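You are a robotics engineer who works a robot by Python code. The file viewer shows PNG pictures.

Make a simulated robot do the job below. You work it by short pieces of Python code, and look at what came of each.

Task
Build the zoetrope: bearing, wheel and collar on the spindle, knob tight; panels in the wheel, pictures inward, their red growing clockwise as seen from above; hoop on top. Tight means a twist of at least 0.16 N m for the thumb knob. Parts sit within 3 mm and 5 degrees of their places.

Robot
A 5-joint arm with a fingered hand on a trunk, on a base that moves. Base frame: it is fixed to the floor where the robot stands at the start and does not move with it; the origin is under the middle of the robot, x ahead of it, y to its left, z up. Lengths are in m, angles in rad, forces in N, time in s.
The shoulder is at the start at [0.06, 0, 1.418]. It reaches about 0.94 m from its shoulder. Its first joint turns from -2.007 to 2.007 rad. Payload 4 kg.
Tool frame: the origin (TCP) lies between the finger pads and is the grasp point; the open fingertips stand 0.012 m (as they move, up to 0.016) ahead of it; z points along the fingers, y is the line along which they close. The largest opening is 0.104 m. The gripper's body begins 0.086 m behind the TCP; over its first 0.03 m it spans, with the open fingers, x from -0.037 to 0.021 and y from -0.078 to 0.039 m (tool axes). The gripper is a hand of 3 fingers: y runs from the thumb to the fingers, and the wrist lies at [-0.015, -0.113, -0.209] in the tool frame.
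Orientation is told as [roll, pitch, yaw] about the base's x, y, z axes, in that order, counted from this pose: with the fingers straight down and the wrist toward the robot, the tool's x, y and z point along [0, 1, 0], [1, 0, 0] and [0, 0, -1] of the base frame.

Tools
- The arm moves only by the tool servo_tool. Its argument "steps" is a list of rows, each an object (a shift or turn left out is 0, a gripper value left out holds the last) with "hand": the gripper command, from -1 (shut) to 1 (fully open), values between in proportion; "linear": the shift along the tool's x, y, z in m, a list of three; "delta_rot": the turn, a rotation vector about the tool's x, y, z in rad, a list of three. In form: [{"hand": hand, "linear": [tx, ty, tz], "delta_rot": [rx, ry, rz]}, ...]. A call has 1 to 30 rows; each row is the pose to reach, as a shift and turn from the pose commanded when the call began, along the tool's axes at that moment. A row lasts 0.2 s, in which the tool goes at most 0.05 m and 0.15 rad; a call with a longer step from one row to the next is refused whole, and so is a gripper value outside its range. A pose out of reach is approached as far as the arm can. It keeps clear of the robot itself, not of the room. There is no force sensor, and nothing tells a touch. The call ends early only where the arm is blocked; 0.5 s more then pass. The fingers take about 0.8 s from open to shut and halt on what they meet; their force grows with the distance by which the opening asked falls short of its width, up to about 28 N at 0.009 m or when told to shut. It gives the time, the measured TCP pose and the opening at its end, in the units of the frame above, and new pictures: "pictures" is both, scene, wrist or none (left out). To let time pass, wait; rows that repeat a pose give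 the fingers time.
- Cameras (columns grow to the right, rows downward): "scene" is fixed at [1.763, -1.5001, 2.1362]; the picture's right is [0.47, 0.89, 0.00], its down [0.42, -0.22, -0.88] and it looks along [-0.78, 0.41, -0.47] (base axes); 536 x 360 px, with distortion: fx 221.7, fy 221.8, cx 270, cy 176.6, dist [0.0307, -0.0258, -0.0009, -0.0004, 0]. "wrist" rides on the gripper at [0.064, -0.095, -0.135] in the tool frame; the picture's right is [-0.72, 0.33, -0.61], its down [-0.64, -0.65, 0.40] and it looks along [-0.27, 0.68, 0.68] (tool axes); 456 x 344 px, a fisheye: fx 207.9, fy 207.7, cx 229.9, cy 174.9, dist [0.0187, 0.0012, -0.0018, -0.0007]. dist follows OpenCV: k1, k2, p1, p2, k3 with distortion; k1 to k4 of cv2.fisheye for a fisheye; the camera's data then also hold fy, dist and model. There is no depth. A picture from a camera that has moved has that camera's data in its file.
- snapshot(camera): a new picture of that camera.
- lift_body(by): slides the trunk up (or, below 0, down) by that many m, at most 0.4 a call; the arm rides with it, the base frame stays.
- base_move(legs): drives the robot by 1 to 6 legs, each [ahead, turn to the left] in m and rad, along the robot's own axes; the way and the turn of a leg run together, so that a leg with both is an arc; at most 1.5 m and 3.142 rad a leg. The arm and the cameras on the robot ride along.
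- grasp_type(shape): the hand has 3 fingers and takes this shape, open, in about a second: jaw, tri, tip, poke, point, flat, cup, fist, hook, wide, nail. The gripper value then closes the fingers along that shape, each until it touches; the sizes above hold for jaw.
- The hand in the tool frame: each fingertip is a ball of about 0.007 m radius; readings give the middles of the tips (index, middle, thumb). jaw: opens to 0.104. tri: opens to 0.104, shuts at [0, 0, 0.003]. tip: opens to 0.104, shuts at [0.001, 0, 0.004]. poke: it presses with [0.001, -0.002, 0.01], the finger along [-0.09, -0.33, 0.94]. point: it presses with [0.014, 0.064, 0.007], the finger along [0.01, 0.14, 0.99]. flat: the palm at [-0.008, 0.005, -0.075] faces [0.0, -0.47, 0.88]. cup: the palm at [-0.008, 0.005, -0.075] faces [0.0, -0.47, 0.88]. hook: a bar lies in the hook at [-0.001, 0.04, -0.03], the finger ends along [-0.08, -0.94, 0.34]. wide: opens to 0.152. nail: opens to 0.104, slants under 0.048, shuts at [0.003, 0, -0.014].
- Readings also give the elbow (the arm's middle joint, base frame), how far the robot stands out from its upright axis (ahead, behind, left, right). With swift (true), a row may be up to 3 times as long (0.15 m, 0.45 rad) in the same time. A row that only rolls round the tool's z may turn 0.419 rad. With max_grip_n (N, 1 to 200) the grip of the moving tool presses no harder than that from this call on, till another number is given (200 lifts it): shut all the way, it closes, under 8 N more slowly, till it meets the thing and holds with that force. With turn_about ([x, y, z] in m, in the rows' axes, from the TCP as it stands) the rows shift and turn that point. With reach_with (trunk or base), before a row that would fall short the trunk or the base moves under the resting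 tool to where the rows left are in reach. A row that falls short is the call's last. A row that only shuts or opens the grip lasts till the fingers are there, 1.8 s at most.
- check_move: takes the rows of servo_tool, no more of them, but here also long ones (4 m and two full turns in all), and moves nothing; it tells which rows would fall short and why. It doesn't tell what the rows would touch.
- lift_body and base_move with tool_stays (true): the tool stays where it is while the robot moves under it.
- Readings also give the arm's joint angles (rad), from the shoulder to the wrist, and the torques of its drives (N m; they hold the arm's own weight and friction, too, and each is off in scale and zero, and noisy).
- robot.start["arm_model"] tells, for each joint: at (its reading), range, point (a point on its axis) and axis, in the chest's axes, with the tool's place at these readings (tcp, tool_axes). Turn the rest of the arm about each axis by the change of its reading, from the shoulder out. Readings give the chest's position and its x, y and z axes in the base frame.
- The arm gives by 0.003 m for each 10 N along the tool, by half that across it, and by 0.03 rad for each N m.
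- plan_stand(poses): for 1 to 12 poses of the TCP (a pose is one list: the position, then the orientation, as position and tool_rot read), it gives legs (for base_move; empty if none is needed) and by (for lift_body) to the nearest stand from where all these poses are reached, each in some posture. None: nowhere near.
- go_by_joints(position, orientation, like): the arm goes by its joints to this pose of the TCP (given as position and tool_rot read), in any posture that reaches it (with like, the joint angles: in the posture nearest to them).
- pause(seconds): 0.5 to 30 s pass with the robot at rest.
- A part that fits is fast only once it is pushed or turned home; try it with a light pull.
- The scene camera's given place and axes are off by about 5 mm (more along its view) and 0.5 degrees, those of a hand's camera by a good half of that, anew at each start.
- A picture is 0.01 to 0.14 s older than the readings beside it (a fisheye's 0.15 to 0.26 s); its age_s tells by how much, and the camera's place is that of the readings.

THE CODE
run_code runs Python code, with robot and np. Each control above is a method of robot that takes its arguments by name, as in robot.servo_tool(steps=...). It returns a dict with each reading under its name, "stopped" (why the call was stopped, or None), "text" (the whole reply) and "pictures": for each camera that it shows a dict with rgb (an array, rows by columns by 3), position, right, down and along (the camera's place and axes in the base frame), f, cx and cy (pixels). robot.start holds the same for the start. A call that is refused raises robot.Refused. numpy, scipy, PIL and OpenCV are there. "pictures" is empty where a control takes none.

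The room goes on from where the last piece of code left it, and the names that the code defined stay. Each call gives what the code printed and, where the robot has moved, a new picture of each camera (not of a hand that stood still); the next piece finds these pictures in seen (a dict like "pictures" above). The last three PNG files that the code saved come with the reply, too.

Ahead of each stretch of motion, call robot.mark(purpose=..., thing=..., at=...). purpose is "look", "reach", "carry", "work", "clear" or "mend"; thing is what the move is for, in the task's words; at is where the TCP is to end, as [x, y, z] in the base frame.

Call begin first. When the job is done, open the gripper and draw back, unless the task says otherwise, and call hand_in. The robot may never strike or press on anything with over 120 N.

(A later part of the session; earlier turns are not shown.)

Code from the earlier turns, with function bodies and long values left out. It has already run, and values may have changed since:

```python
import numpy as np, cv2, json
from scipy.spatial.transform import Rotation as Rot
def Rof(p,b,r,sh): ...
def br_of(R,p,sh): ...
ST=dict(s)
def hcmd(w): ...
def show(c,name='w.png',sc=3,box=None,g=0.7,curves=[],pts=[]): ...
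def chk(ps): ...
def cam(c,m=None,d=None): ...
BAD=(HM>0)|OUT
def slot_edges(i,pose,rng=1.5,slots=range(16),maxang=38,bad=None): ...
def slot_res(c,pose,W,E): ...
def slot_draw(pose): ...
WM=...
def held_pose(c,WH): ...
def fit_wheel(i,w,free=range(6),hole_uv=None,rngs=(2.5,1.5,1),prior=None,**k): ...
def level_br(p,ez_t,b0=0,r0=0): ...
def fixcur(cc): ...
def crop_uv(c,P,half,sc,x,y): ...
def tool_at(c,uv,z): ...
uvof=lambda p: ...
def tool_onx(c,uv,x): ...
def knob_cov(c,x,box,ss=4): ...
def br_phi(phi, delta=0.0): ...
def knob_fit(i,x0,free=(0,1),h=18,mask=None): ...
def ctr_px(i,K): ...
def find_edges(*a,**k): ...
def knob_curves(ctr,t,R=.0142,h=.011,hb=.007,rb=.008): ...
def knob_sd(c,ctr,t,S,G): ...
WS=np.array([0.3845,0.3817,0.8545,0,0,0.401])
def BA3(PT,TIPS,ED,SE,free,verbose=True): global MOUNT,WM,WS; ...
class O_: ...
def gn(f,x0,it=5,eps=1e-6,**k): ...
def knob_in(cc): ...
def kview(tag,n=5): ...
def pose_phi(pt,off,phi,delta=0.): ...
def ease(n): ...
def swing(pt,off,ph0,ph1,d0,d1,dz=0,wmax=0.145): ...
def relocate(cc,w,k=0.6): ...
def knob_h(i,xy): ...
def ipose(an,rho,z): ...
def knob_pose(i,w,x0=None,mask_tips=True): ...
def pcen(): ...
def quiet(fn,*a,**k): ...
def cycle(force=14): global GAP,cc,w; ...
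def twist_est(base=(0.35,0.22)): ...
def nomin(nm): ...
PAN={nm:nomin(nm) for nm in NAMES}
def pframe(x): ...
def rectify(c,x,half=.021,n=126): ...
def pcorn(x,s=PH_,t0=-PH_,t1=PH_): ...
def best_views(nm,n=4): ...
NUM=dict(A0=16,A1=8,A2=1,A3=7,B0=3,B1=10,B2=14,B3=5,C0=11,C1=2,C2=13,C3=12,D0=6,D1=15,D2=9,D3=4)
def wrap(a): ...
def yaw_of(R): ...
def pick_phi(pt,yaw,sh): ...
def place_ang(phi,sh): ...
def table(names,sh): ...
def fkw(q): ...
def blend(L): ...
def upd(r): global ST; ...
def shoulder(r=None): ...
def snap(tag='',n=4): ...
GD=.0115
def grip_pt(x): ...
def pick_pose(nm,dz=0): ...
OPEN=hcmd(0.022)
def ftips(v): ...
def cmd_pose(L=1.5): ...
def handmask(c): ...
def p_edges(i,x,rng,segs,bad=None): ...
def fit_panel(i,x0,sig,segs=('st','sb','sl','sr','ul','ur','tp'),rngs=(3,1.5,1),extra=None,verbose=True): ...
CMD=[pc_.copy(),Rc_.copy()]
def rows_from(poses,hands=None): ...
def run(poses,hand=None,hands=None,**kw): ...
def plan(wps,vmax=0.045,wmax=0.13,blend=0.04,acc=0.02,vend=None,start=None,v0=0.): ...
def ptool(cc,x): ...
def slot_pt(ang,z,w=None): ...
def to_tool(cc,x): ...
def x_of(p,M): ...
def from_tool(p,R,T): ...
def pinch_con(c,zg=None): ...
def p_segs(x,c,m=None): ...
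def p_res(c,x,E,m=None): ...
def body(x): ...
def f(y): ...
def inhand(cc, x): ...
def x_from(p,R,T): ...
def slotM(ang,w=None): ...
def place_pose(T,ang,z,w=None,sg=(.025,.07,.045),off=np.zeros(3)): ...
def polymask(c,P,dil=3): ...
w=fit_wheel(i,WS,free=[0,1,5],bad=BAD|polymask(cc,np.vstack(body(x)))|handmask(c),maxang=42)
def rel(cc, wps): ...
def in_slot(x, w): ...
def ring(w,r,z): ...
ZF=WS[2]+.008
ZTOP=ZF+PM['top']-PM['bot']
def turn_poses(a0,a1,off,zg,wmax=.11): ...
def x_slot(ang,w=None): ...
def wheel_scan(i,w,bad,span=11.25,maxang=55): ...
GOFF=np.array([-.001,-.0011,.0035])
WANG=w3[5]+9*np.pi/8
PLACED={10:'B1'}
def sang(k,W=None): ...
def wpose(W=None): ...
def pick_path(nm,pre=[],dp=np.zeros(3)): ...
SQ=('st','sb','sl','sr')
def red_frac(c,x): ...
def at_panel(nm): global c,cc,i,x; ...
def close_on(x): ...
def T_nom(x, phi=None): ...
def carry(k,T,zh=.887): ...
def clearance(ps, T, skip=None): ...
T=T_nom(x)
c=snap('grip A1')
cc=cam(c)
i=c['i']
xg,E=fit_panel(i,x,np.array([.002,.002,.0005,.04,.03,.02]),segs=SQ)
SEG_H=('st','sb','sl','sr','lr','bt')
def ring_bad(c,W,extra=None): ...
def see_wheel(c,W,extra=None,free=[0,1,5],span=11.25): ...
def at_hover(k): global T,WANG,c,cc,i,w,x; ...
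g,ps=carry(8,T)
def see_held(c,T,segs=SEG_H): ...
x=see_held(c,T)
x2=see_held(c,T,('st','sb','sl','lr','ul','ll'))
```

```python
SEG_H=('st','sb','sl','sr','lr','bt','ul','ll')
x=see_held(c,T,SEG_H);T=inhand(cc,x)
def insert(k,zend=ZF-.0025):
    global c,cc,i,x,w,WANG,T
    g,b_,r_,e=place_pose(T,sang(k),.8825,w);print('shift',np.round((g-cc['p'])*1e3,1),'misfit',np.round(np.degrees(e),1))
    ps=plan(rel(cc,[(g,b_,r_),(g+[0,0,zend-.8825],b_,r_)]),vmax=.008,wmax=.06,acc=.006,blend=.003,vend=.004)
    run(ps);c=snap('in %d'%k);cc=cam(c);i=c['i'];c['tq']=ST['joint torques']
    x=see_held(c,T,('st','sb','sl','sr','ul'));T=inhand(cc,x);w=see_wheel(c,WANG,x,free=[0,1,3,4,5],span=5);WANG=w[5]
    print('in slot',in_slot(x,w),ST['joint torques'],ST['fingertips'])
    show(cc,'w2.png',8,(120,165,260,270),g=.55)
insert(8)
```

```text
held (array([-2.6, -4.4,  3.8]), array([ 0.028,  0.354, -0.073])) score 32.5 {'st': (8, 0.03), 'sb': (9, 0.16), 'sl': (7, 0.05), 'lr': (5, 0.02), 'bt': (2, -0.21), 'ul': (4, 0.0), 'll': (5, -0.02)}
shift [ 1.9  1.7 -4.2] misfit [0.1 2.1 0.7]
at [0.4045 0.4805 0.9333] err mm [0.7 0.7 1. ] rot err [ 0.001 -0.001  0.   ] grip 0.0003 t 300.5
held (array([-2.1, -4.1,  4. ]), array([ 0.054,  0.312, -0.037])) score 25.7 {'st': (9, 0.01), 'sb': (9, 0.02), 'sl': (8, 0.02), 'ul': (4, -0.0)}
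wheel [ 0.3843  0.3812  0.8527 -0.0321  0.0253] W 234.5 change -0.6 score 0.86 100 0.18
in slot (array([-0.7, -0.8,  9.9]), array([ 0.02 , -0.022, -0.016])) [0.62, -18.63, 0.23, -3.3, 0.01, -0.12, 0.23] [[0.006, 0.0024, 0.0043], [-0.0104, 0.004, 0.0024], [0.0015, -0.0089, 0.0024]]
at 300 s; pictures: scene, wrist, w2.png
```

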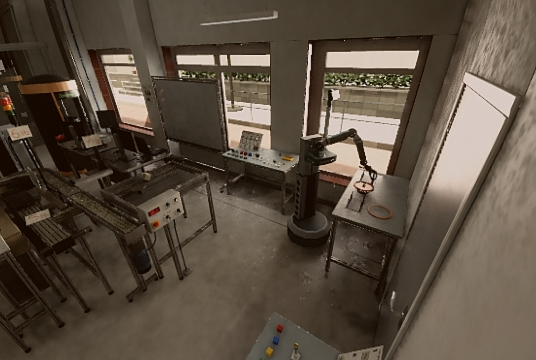

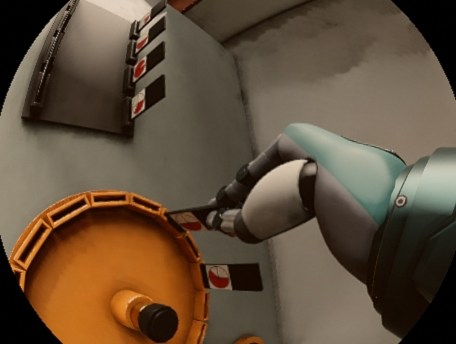

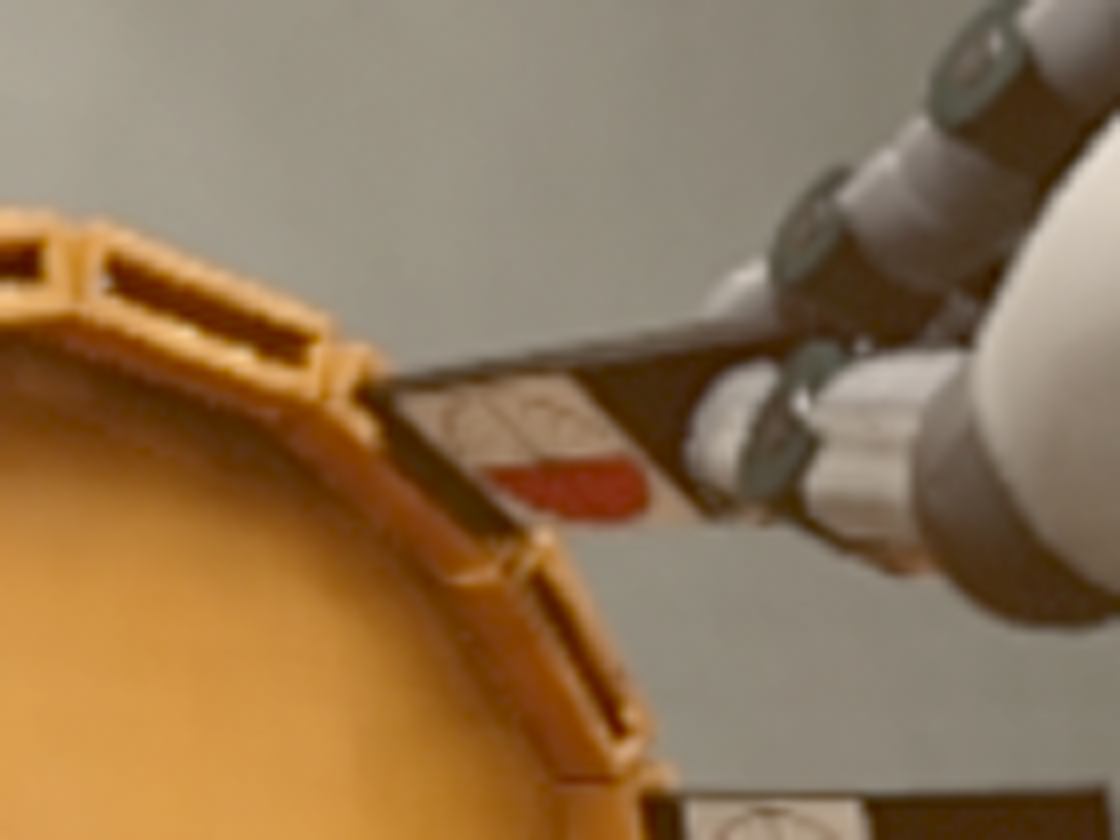

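```python
from scipy.interpolate import CubicSpline
def phi_lim(ph,lo=np.radians(-14),span=np.radians(18)): return ph if ph>lo else lo-span*np.tanh((lo-ph)/span*.8)
def turn_poses(a0,a1,off,zg,wmax=.11,amax=.13):
    p0,Rr=CMD;sh=shoulder()
    def pose(a):
        pt=slot_pt(a,zg);ph=pick_phi(pt,a,sh) if wrap(a-np.arctan2(*(pt-sh)[1::-1]))>-.75 else -1.2
        return pose_phi(pt,off,phi_lim(ph))
    Tt=np.linspace(0,1,15);Ps=[pose(a0+(a1-a0)*t) for t in Tt];BR=np.array([np.r_[p,br_of(R,p,sh)[1:3]] for p,R in Ps])
    d0=np.r_[p0,br_of(Rr,p0,sh)[1:3]]-BR[0]
    S=np.r_[0,np.cumsum([max(Rot.from_matrix(Ps[k][1].T@Ps[k+1][1]).magnitude(),abs(a1-a0)/14*wmax/amax) for k in range(14)])]
    for n in range(3,40):
        e=ease(n)
        if np.diff(np.r_[0,e]).max()*S[-1]<wmax: break
    cs=CubicSpline(Tt,BR);out=[]
    for k,t in enumerate(np.interp(e*S[-1],S,Tt)):
        d=cs(t)+d0*np.r_[[max(0,1-(k+1)/1.5)]*3,[max(0,1-2*t)]*2];out.append((d[:3],Rof(d[:3],d[3],d[4],sh)))
    print('turn',np.round(np.degrees([a0,a1]),1),'rows',n,'end yaw',round(np.degrees(yaw_of(out[-1][1])),1),'d0',np.round(d0,3));return out
def W_for(nm,dphi=.02):
    pt=grip_pt(PAN[nm]);ph=pick_phi(pt,PAN[nm][3],shoulder());return place_ang(ph+dphi,shoulder())+(NUM[nm]-1)*np.pi/8
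print({n:round(np.degrees(W_for(n))%360,1) for n in PAN if n[0] in 'AB'})
PLACED[8]='A1'
dW=wrap(W_for('B3')-WANG);a0=sang(8);a1=a0+dW-np.radians(3)
off=np.array([-.002,-.0014,.0038]);ps=turn_poses(a0,a1,off,ZTOP-GD-.001);print(chk(ps))
robot.mark(purpose='work',thing='wheel',at=[float(v) for v in ps[-1][0]])
run(ps[:4],hand=-1,max_grip_n=3);print(ST['fingertips'],ST['joint torques'])
```

```text
{'A0': np.float64(60.5), 'A1': np.float64(233.6), 'A2': np.float64(68.4), 'A3': np.float64(307.7), 'B0': np.float64(121.8), 'B1': np.float64(273.3), 'B2': np.float64(357.0), 'B3': np.float64(147.8)}
turn [ 77.  -12.7] rows 18 end yaw 0.7 d0 [-0.     0.002 -0.001 -0.027  0.062]
True
at [0.4301 0.4697 0.9346] err mm [-0.   0.7  0.5] rot err [ 0.     0.003 -0.003] grip 0.0003 t 301.6
[[0.006, 0.0024, 0.0043], [-0.0111, 0.0071, 0.004], [0.0, -0.0099, 0.0033]] [1.23, -19.71, 0.37, -4.66, -0.02, -0.28, 0.18]
at 302 s; pictures: scene, wrist
```

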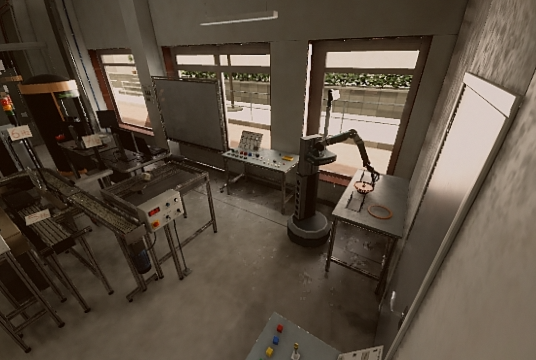

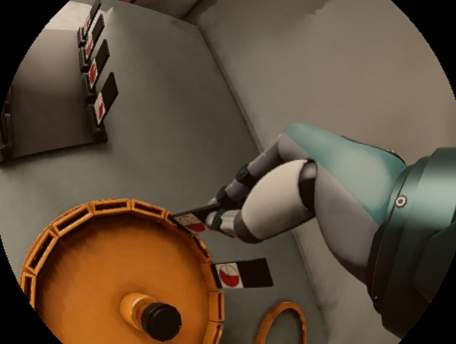

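```python
def after_turn(k,Wexp):
    global c,cc,i,x,w,WANG
    c=snap('turned %d'%k);cc=cam(c);i=c['i']
    w=see_wheel(c,Wexp,free=[0,1,3,4,5]);WANG=w[5]
    x,E=fit_panel(i,x_slot(sang(k),w),np.array([.003,.003,.002,.04,.06,.08]),segs=('st','sb','sl','sr','ul'),rngs=(3,2,1),verbose=False)
    print('in slot',in_slot(x,w),'in tool',ptool(cc,x),ST['fingertips'])
    show(cc,'w.png',3,curves=body(x)+slot_draw(w))
run(ps[4:],hand=-1);after_turn(8,W_for('B3'));show(cc,'w2.png',8,(140,175,280,280),g=.55)
```

```text
at [0.4818 0.3595 0.935 ] err mm [ 1.  -0.5  0.1] rot err [ 0.002 -0.    -0.004] grip 0.0003 t 304.9
wheel [ 0.3845  0.3805  0.8527  0.0141 -0.0029] W 147.1 change -0.7 score 1.11 161 0.24
in slot (array([0.7, 0.6, 8.1]), array([-0.   ,  0.041, -0.029])) in tool (array([-1.7, -2.3,  2.8]), array([-0.066, -0.498,  0.213])) [[0.0061, 0.003, 0.0038], [-0.0109, 0.0046, 0.0031], [0.0011, -0.0109, 0.0027]]
at 305 s; pictures: scene, wrist, w.png, w2.png
```

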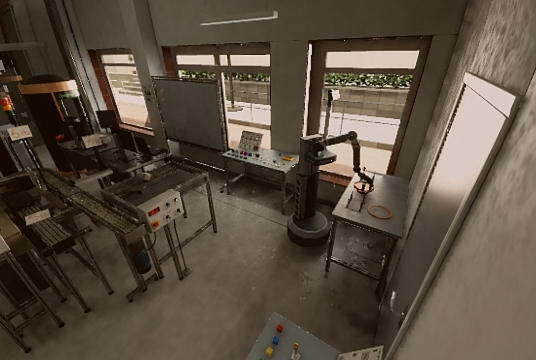

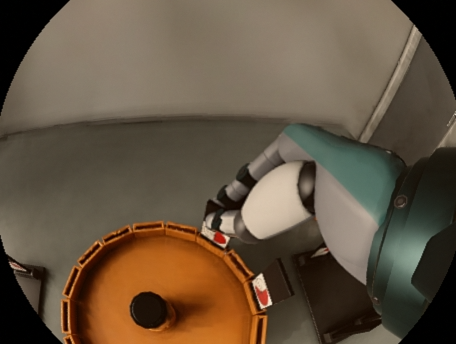

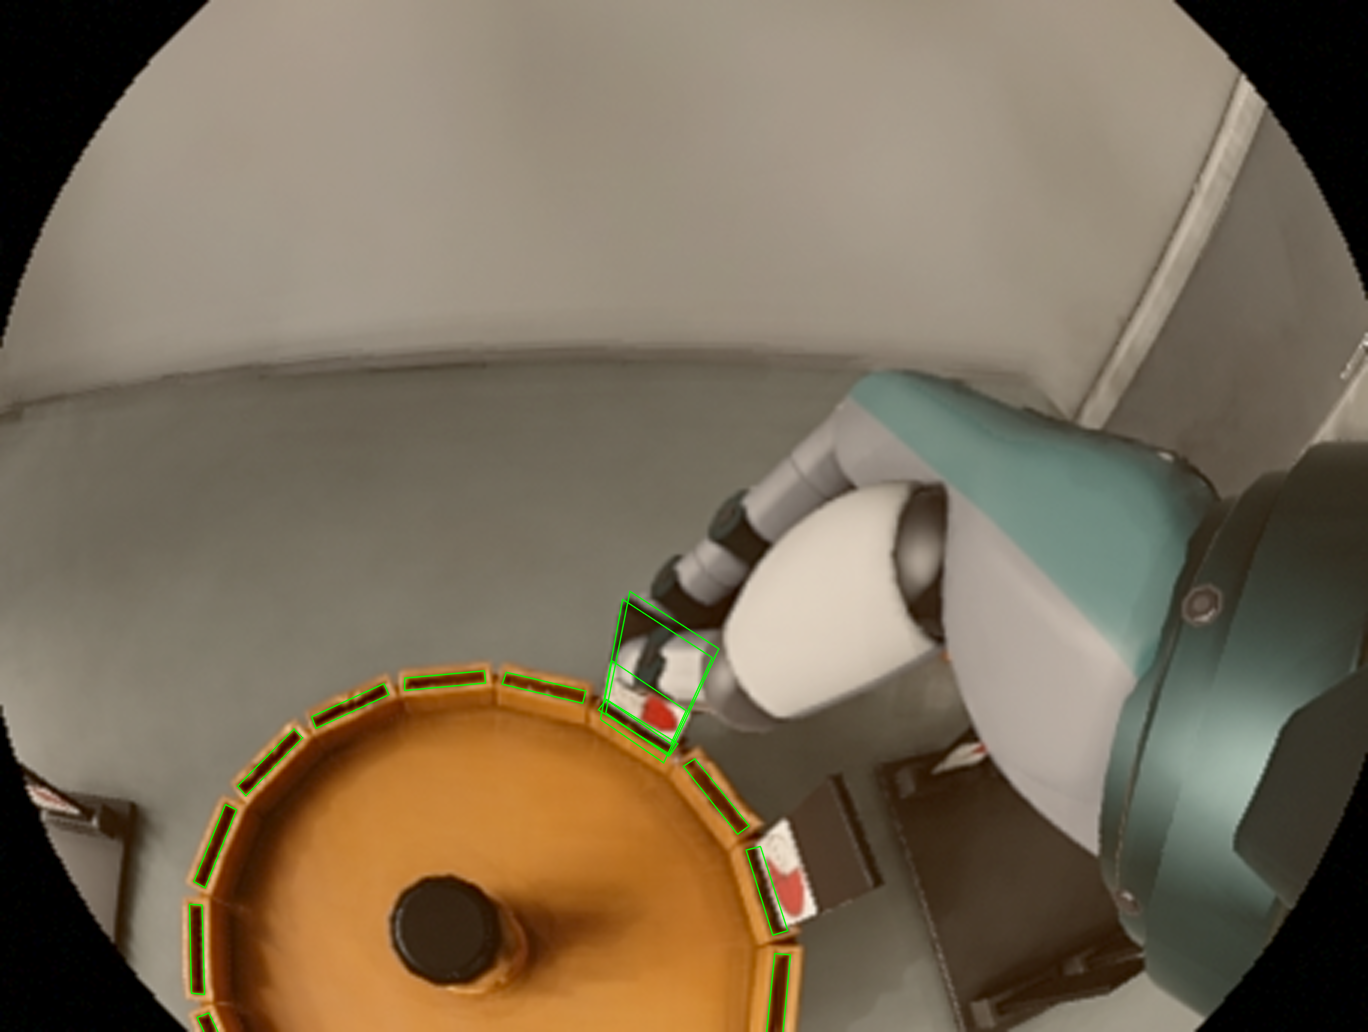

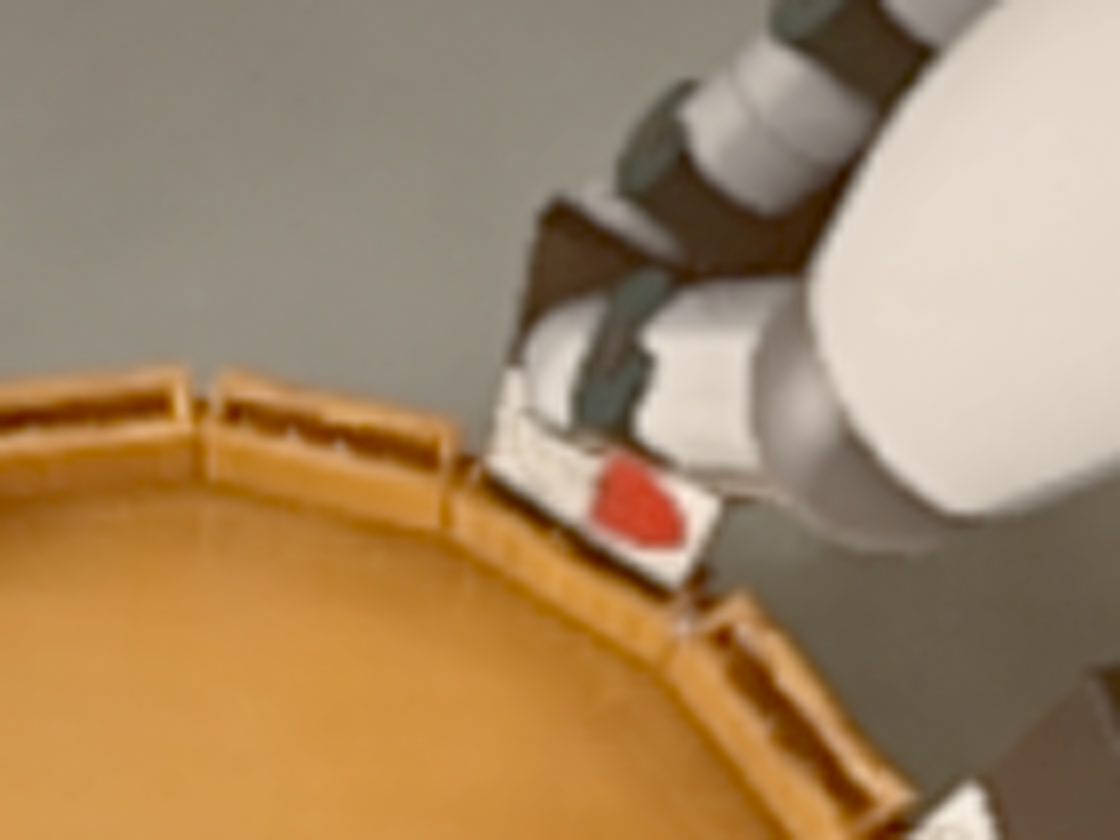

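```python
def tip_gap(ps,skip=None):
    # least gap between the open fingers and all standing panels (mm)
    obst=[PAN[n] for n in PAN if n not in PLACED.values()]+[x_slot(sang(k)) for k in PLACED]
    Q=np.array([[.006,.0187,.0036],[-.011,.018,.004],[0,-.019,.004],[.006,.026,-.015],[-.011,.026,-.015],[0,-.028,-.015],[0,-.04,-.04],[0,-.045,-.065]]);rad=np.array([.007,.007,.008,.008,.008,.01,.018,.022]);best=1
    P=[CMD]+ps
    for (pa,Ra),(pb,Rb) in zip(P,P[1:]):
        for t in(.25,.5,.75,1):
            W_=(1-t)*(pa+Q@Ra.T)+t*(pb+Q@Rb.T)
            for o in obst:
                q=(W_-o[:3])@pframe(o)-[0,.002,.007];best=min(best,(np.linalg.norm(np.clip(abs(q)-[.0147,.002,.0412],0,None),axis=1)-rad).min())
    return round(best*1e3,1)
DP=np.array([-.0015,.0003,0])
def go_next(nm,k):
    p0=CMD[0].copy();_,b0,r0,_=br_of(CMD[1],p0,shoulder());g,b_,r_=pick_pose(nm);g=g+DP
    ps=plan([(p0+[0,0,.05],b0,r0),(np.r_[g[:2],.975],b_,r_),(g+[0,0,.022],b_,r_),(g,b_,r_)],vmax=.048,wmax=.14,acc=.018,blend=[.025,.06,.005],vend=.005)
    gap=tip_gap(ps);print('rows',len(ps),'gap',gap);assert chk(ps) and gap>4
    robot.mark(purpose='clear',thing='panel %d'%k,at=[float(v) for v in p0+[0,0,.03]])
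    quiet(run,[tuple(CMD)],hand=OPEN)
    robot.mark(purpose='reach',thing='panel %d'%NUM[nm],at=[float(v) for v in g])
    run(ps,hand=OPEN);at_panel(nm)
go_next('B3',8)
```

```text
rows 12 gap 7.8
at [0.5363 0.2215 0.8837] err mm [ 0.3 -0.2  0.1] rot err [-0.     0.003 -0.003] grip 0.0213 t 308.9
panel d [-0.1  0.6 -0.1] [ 0.003  0.006 -0.004] {'st': (5, np.float64(0.03)), 'sb': (9, np.float64(0.06)), 'sl': (8, np.float64(-0.01))}
in tool (array([-0.9, -0.7,  3.5]), array([-0.008,  0.095, -0.001])) red [4.9, 4.8] expected 5
at 309 s; pictures: scene, wrist, w.png
```

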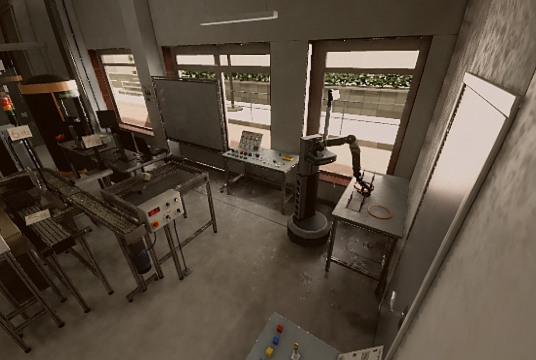

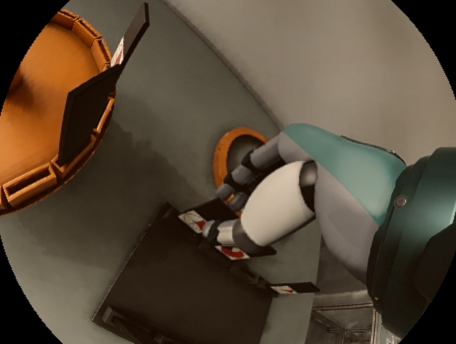

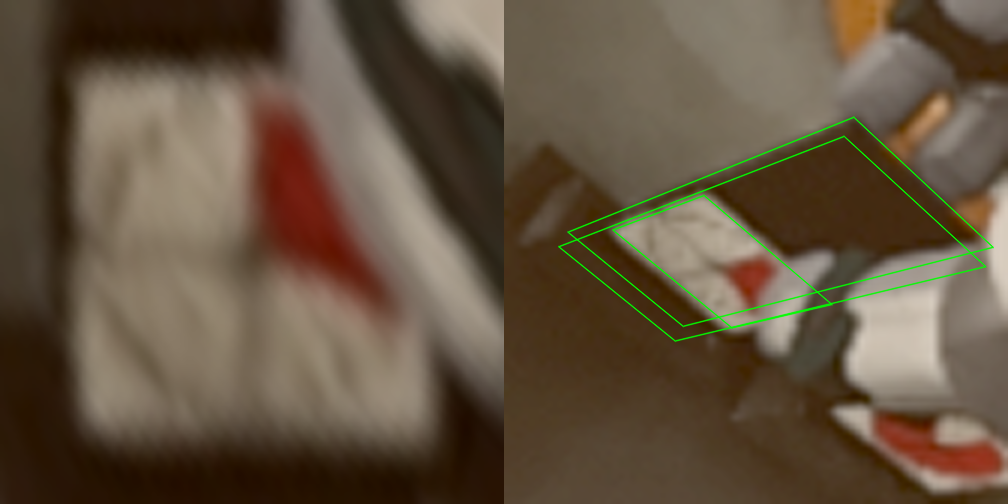

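```python
def close_on(x,h=hcmd(.0008),n=8):
    d=grip_pt(x)-(cc['p']+cc['R']@GOFF);d[2]=0
    if np.linalg.norm(d)>.0013:
        _,b0,r0,_=br_of(CMD[1],CMD[0],shoulder());p=CMD[0]+d;R=Rof(p,b0,r0,shoulder());ps=[(p,R),(p,R)];hs=[hcmd(.014),h]
    else: ps=[tuple(CMD)];hs=[h]
    run(ps,hands=hs,max_grip_n=n);print(ST['fingertips'])
close_on(x)
c=snap('grip B3');cc=cam(c);i=c['i']
xg,E=fit_panel(i,x,np.array([.002,.002,.0005,.04,.03,.02]),segs=SQ+('ul',));print(ptool(cc,xg));show(cc,'w.png',9,(130,165,260,260),g=.55)
```

```text
at [0.5367 0.2217 0.8844] err mm [0.8 0.  0.7] rot err [ 0.     0.001 -0.003] grip 0.0018 t 310.2
[[0.0059, 0.0046, 0.0047], [-0.0106, 0.0063, 0.0037], [-0.0001, -0.0091, 0.0022]]
panel d [-0.6 -0.7  0.1] [-0.019  0.044 -0.011] {'st': (5, np.float64(0.0)), 'sb': (9, np.float64(0.03)), 'sl': (8, np.float64(-0.01)), 'sr': (7, np.float64(-0.08)), 'ul': (6, np.float64(-0.03))}
(array([-0.7, -3.5,  4. ]), array([-0.049,  0.083,  0.02 ]))
at 310 s; pictures: scene, wrist, w.png
```

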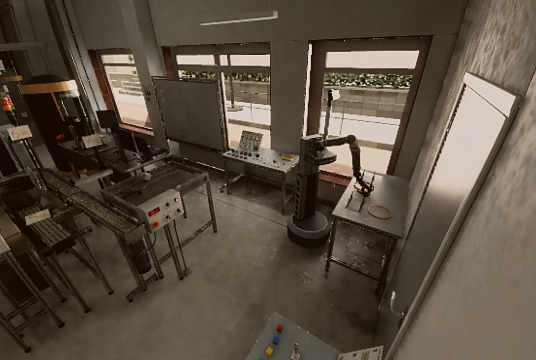

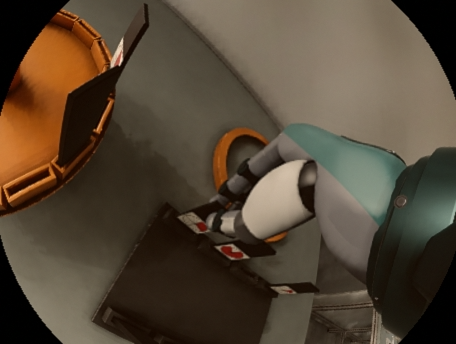

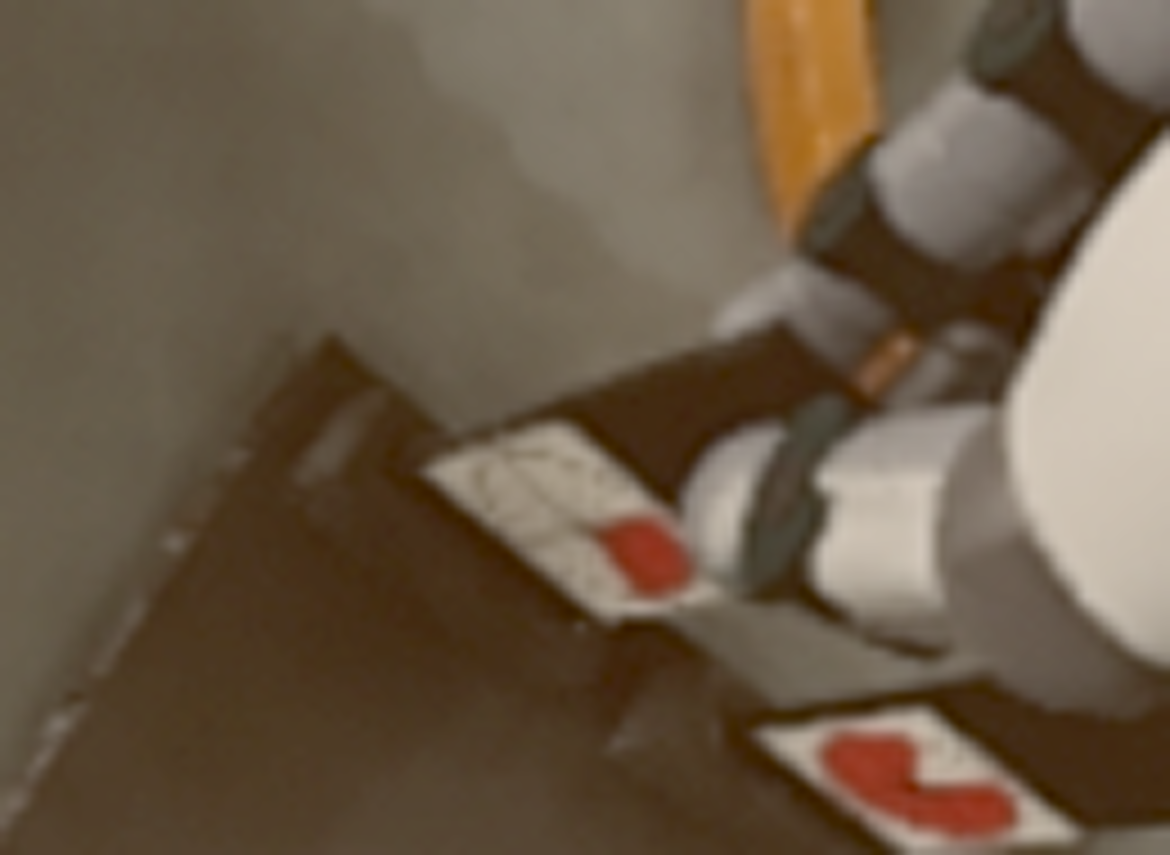

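```python
GOFF=np.array([-.001,-.0025,.0037])
def T_nom(x):
    # in-hand pose to expect: as it stood, gripped at GOFF, foot swung a little to the thumb
    x=x.copy();x[4]-=.03;x[5]+=.025;R=CMD[1];p=grip_pt(x)-R@GOFF;return inhand({'p':p,'R':R},x)
def take(nm):
    global T
    k=NUM[nm];T=T_nom(x);g,ps=carry(k,T);gap=clearance(ps,T,nm);print('rows',len(ps),'gap',gap);assert chk(ps) and gap>5
    robot.mark(purpose='carry',thing='panel %d'%k,at=[float(v) for v in g-[0,0,.028]])
    run(ps);at_hover(k);print(ST['fingertips'])
take('B3')
```

```text
slot 57.1 misfit lean,side,yaw [0.  0.1 0. ]
rows 13 gap 20.0
at [0.4377 0.4653 0.9612] err mm [-0.2 -0.1 -0.3] rot err [ 0.003  0.001 -0.004] grip 0.0007 t 313.2
held (array([-0.9, -2.4,  4. ]), array([ 0.027,  0.114, -0.03 ])) score 32.2 {'st': (6, 0.03), 'sb': (9, 0.09), 'sl': (8, -0.0), 'lr': (5, 0.0), 'bt': (8, -0.05)}
wheel [0.3839 0.3806 0.8527 0.0022 0.0025] W 146.7 change -0.4 score 0.91 141 0.34
over slot (array([-0. ,  1.1, 33.4]), array([-0.003, -0.004,  0.032])) red [5.0, 4.9] for 5
[[0.0071, 0.0047, 0.0049], [-0.0106, 0.0063, 0.0037], [-0.0001, -0.0091, 0.0022]]
at 313 s; pictures: scene, wrist, w.png, w2.png
```

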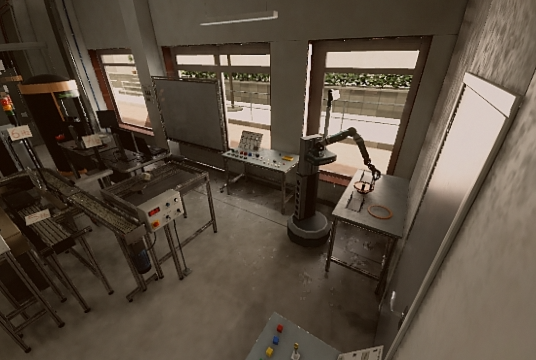

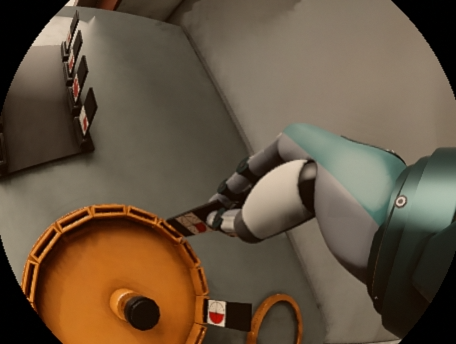

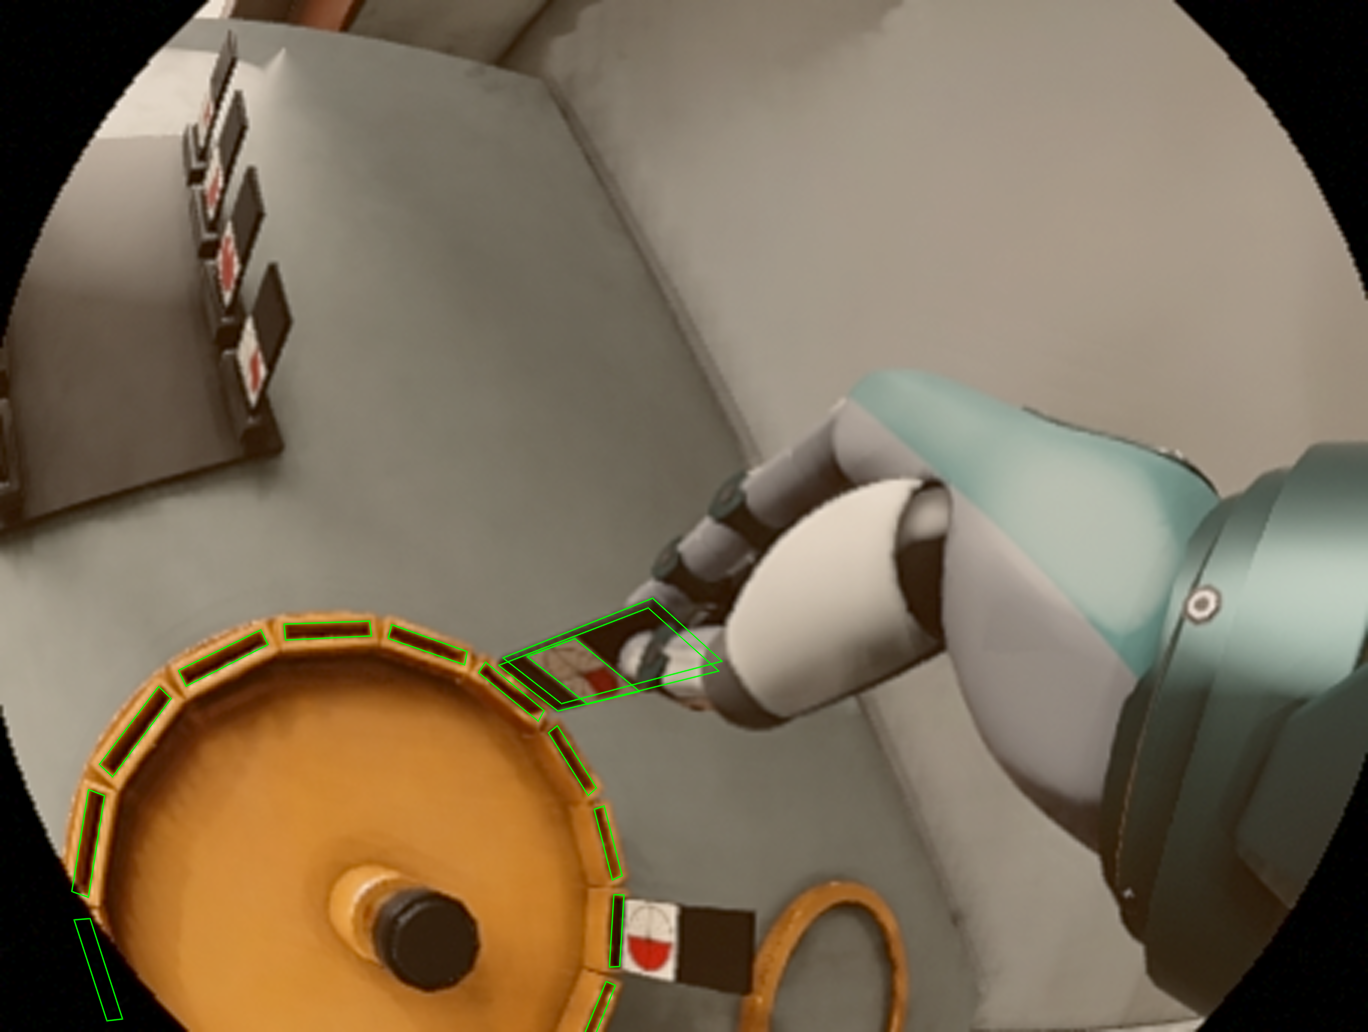

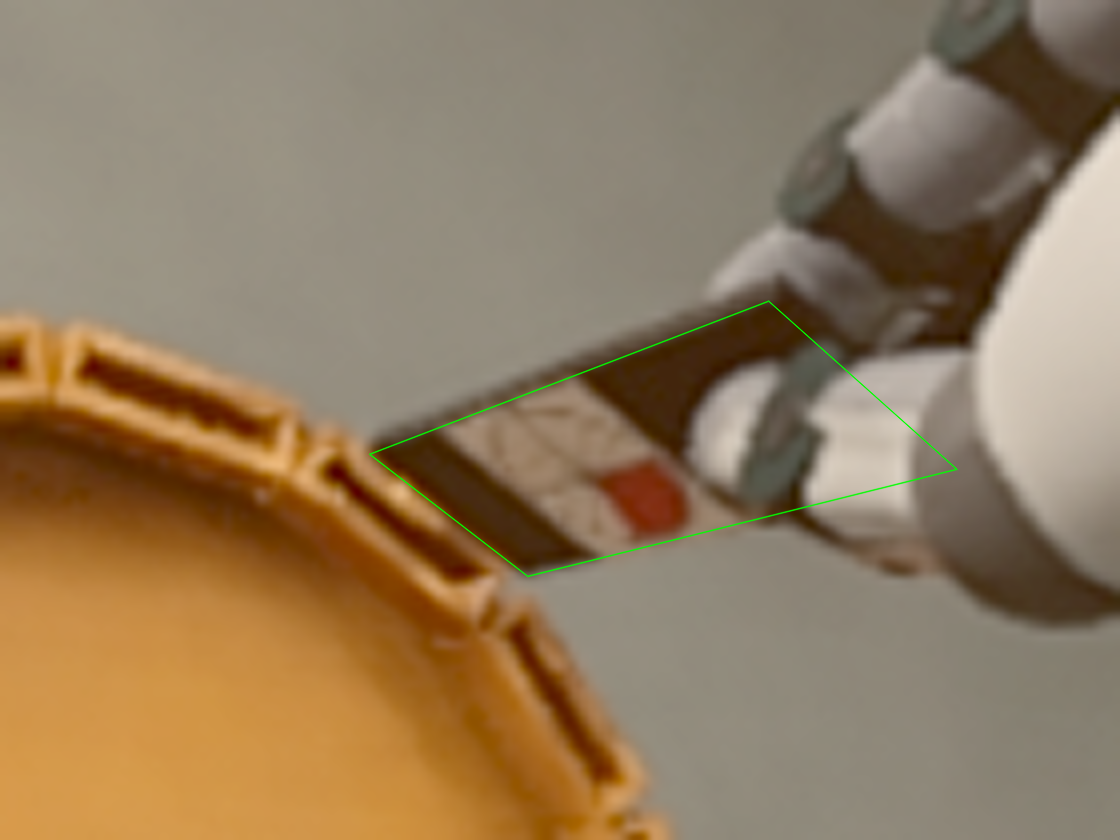

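```python
def slot_pt(ang,z,w=None):
    w=WS if w is None else w;d=WM['Rs']*np.array([np.cos(ang),np.sin(ang)]);return np.r_[w[:2]+d+.015*np.array([w[4],-w[3]]),z]
def at_hover(k):
    global c,cc,i,x,w,T,WANG
    c=snap('hover %d'%k);cc=cam(c);i=c['i'];x=see_held(c,T);T=inhand(cc,x);w=see_wheel(c,WANG,x,free=[0,1,3,4,5]);WANG=w[5]
    print('over slot',in_slot(x,w),'red',red_frac(cc,x),'for',k)
    show(cc,'w.png',2,curves=body(x)+slot_draw(w));show(cc,'w2.png',7,(120,165,260,270),g=.55,curves=body(x)[:1])
w=see_wheel(c,WANG,x,free=[0,1,3,4,5]);WANG=w[5];print(in_slot(x,w))
insert(5)
```

```text
wheel [ 0.3838  0.3806  0.8527 -0.0043  0.0221] W 146.8 change 0.0 score 1.04 141 0.27
(array([ 0.2,  0.6, 35. ]), array([ 0.013, -0.017,  0.031]))
shift [ 1.5 -0.8 -3.7] misfit [0.  0.4 0.1]
at [0.4392 0.4642 0.9334] err mm [-0.1 -0.4 -0.2] rot err [ 0.001 -0.001  0.   ] grip 0.0007 t 314.5
held (array([-0.9, -2.5,  4. ]), array([ 0.027,  0.098, -0.027])) score 27.2 {'st': (6, 0.02), 'sb': (9, 0.03), 'sl': (8, 0.02), 'sr': (2, -0.01), 'ul': (6, -0.02)}
wheel [ 0.3841  0.3802  0.8527 -0.0211  0.027 ] W 146.3 change -0.4 score 1.0 125 0.23
in slot (array([-0.4,  0.2,  9.1]), array([ 0.017, -0.008,  0.01 ])) [0.62, -21.48, 0.28, -4.8, -0.02, -0.5, 0.2] [[0.0071, 0.0047, 0.0049], [-0.0106, 0.0063, 0.0037], [-0.0001, -0.0091, 0.0022]]
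at 315 s; pictures: scene, wrist, w2.png
```

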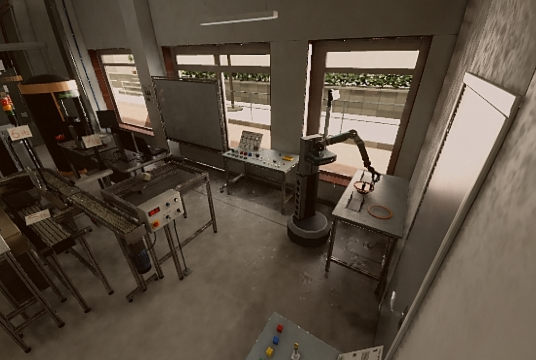

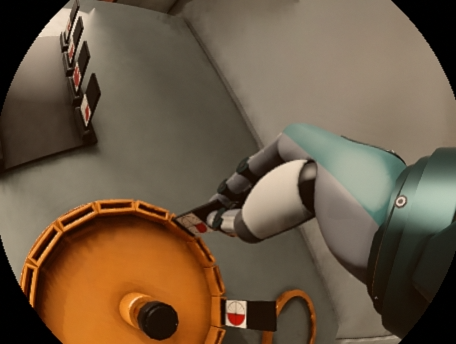

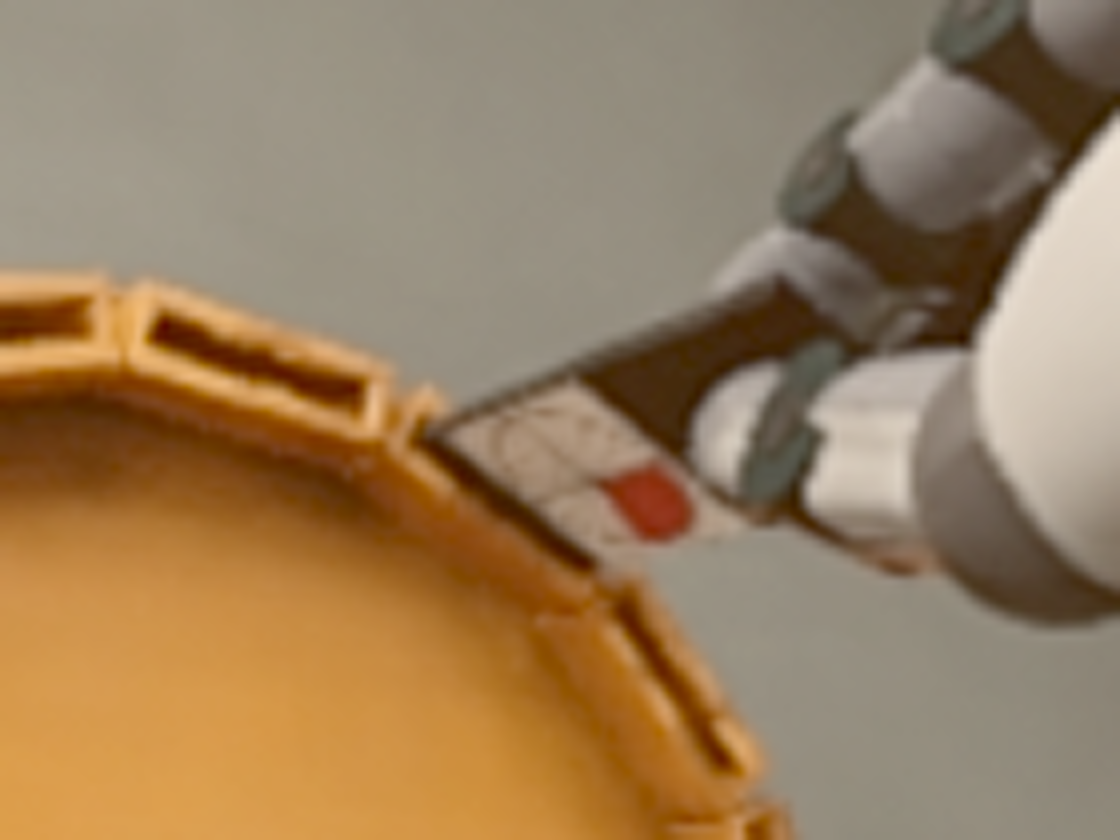

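```python
def turn_for(k,nm_next,W=None):
    Wn=W_for(nm_next) if W is None else W;dW=wrap(Wn-WANG);a0=sang(k);a1=a0+dW+np.sign(dW)*min(np.radians(2.7),abs(dW)*.3)
    off=cc['R'].T@(grip_pt(x)-cc['p']);ps=turn_poses(a0,a1,off,ZTOP-GD-.0015);assert chk(ps)
    robot.mark(purpose='work',thing='wheel',at=[float(v) for v in ps[-1][0]])
    run(ps,max_grip_n=3);after_turn(k,WANG+dW)
    p_,a_=in_slot(x,w);return abs(p_[2]-8.5)<2.5 and abs(wrap(WANG-Wn))<np.radians(4)
PLACED[5]='B3'
ok=turn_for(5,'B0');print(ok)
if ok: go_next('B0',5)
```

```text
turn [56.3 29.1] rows 7 end yaw 29.1 d0 [ 0.    -0.    -0.    -0.009  0.019]
at [0.472  0.4301 0.9347] err mm [ 0.3 -0.   0.5] rot err [-0.004 -0.002  0.004] grip 0.0001 t 316.5
wheel [0.3842 0.3811 0.8527 0.0009 0.0339] W 122.1 change 0.3 score 1.02 140 0.27
in slot (array([-0.8,  0.8,  9.1]), array([ 0.02 ,  0.053, -0.021])) in tool (array([-1.7, -2.3,  4.6]), array([ 0.013, -0.107, -0.027])) [[0.0064, 0.0048, 0.004], [-0.0106, 0.0063, 0.0037], [0.0002, -0.0103, 0.003]]
True
rows 14 gap 6.5
at [0.6223 0.0773 0.8833] err mm [ 0.5 -0.9 -0.1] rot err [ 0.     0.002 -0.002] grip 0.0209 t 321.0
panel d [-0.6 -0.2 -0.1] [-0.005  0.004 -0.006] {'st': (7, np.float64(0.03)), 'sb': (9, np.float64(0.04)), 'sl': (8, np.float64(-0.02)), 'sr': (6, np.float64(-0.02))}
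in tool (array([-0.5, -2.3,  3.9]), array([-0.004,  0.314,  0.009])) red [2.8, 2.6] expected 3
at 321 s; pictures: scene, wrist, w.png
```

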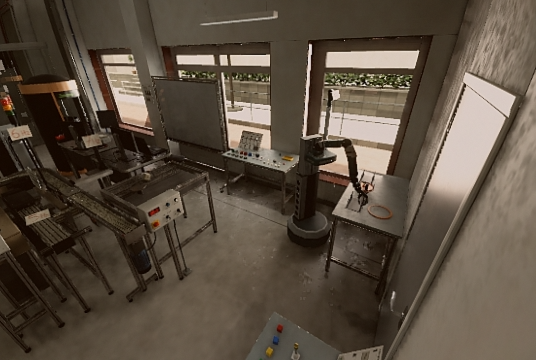

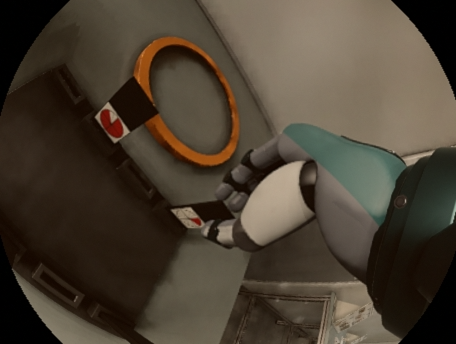

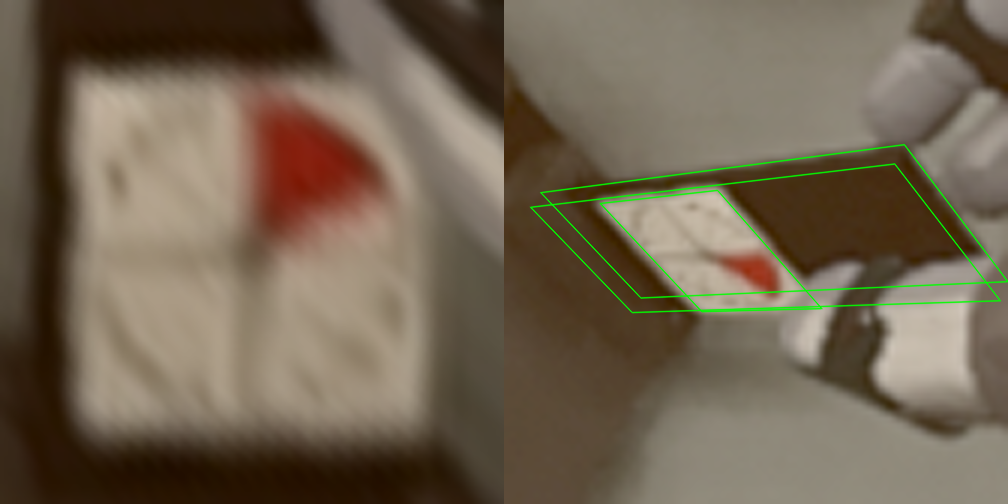

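```python
close_on(x);assert ST['grip_width']<.004
take('B0')
```

```text
at [0.6225 0.0776 0.8834] err mm [ 0.6 -0.7 -0.1] rot err [ 0.001  0.    -0.002] grip 0.0003 t 322.4
[[0.0058, 0.0062, 0.0045], [-0.0107, 0.0069, 0.0032], [0.0004, -0.0077, 0.0028]]
slot 77.1 misfit lean,side,yaw [-0.1 -1.1 -0.4]
rows 17 gap 20.1
at [0.4045 0.479  0.9611] err mm [ 0.8 -0.  -0. ] rot err [ 0.001 -0.002  0.   ] grip 0.0 t 326.3
held (array([-0.6, -1.9,  4.1]), array([ 0.066,  0.318, -0.042])) score 29.8 {'st': (9, 0.06), 'sb': (8, 0.16), 'sl': (8, 0.05), 'lr': (5, -0.01), 'bt': (6, -0.08)}
wheel [0.3841 0.3819 0.8527 0.0007 0.0034] W 121.4 change -0.7 score 1.07 128 0.18
over slot (array([-1.9, -2.3, 33.8]), array([-0.043, -0.044,  0.047])) red [2.9, 2.8] for 3
[[0.0076, 0.0058, 0.0044], [-0.0107, 0.0069, 0.0032], [0.0004, -0.0088, 0.0035]]
at 326 s; pictures: scene, wrist, w.png, w2.png
```

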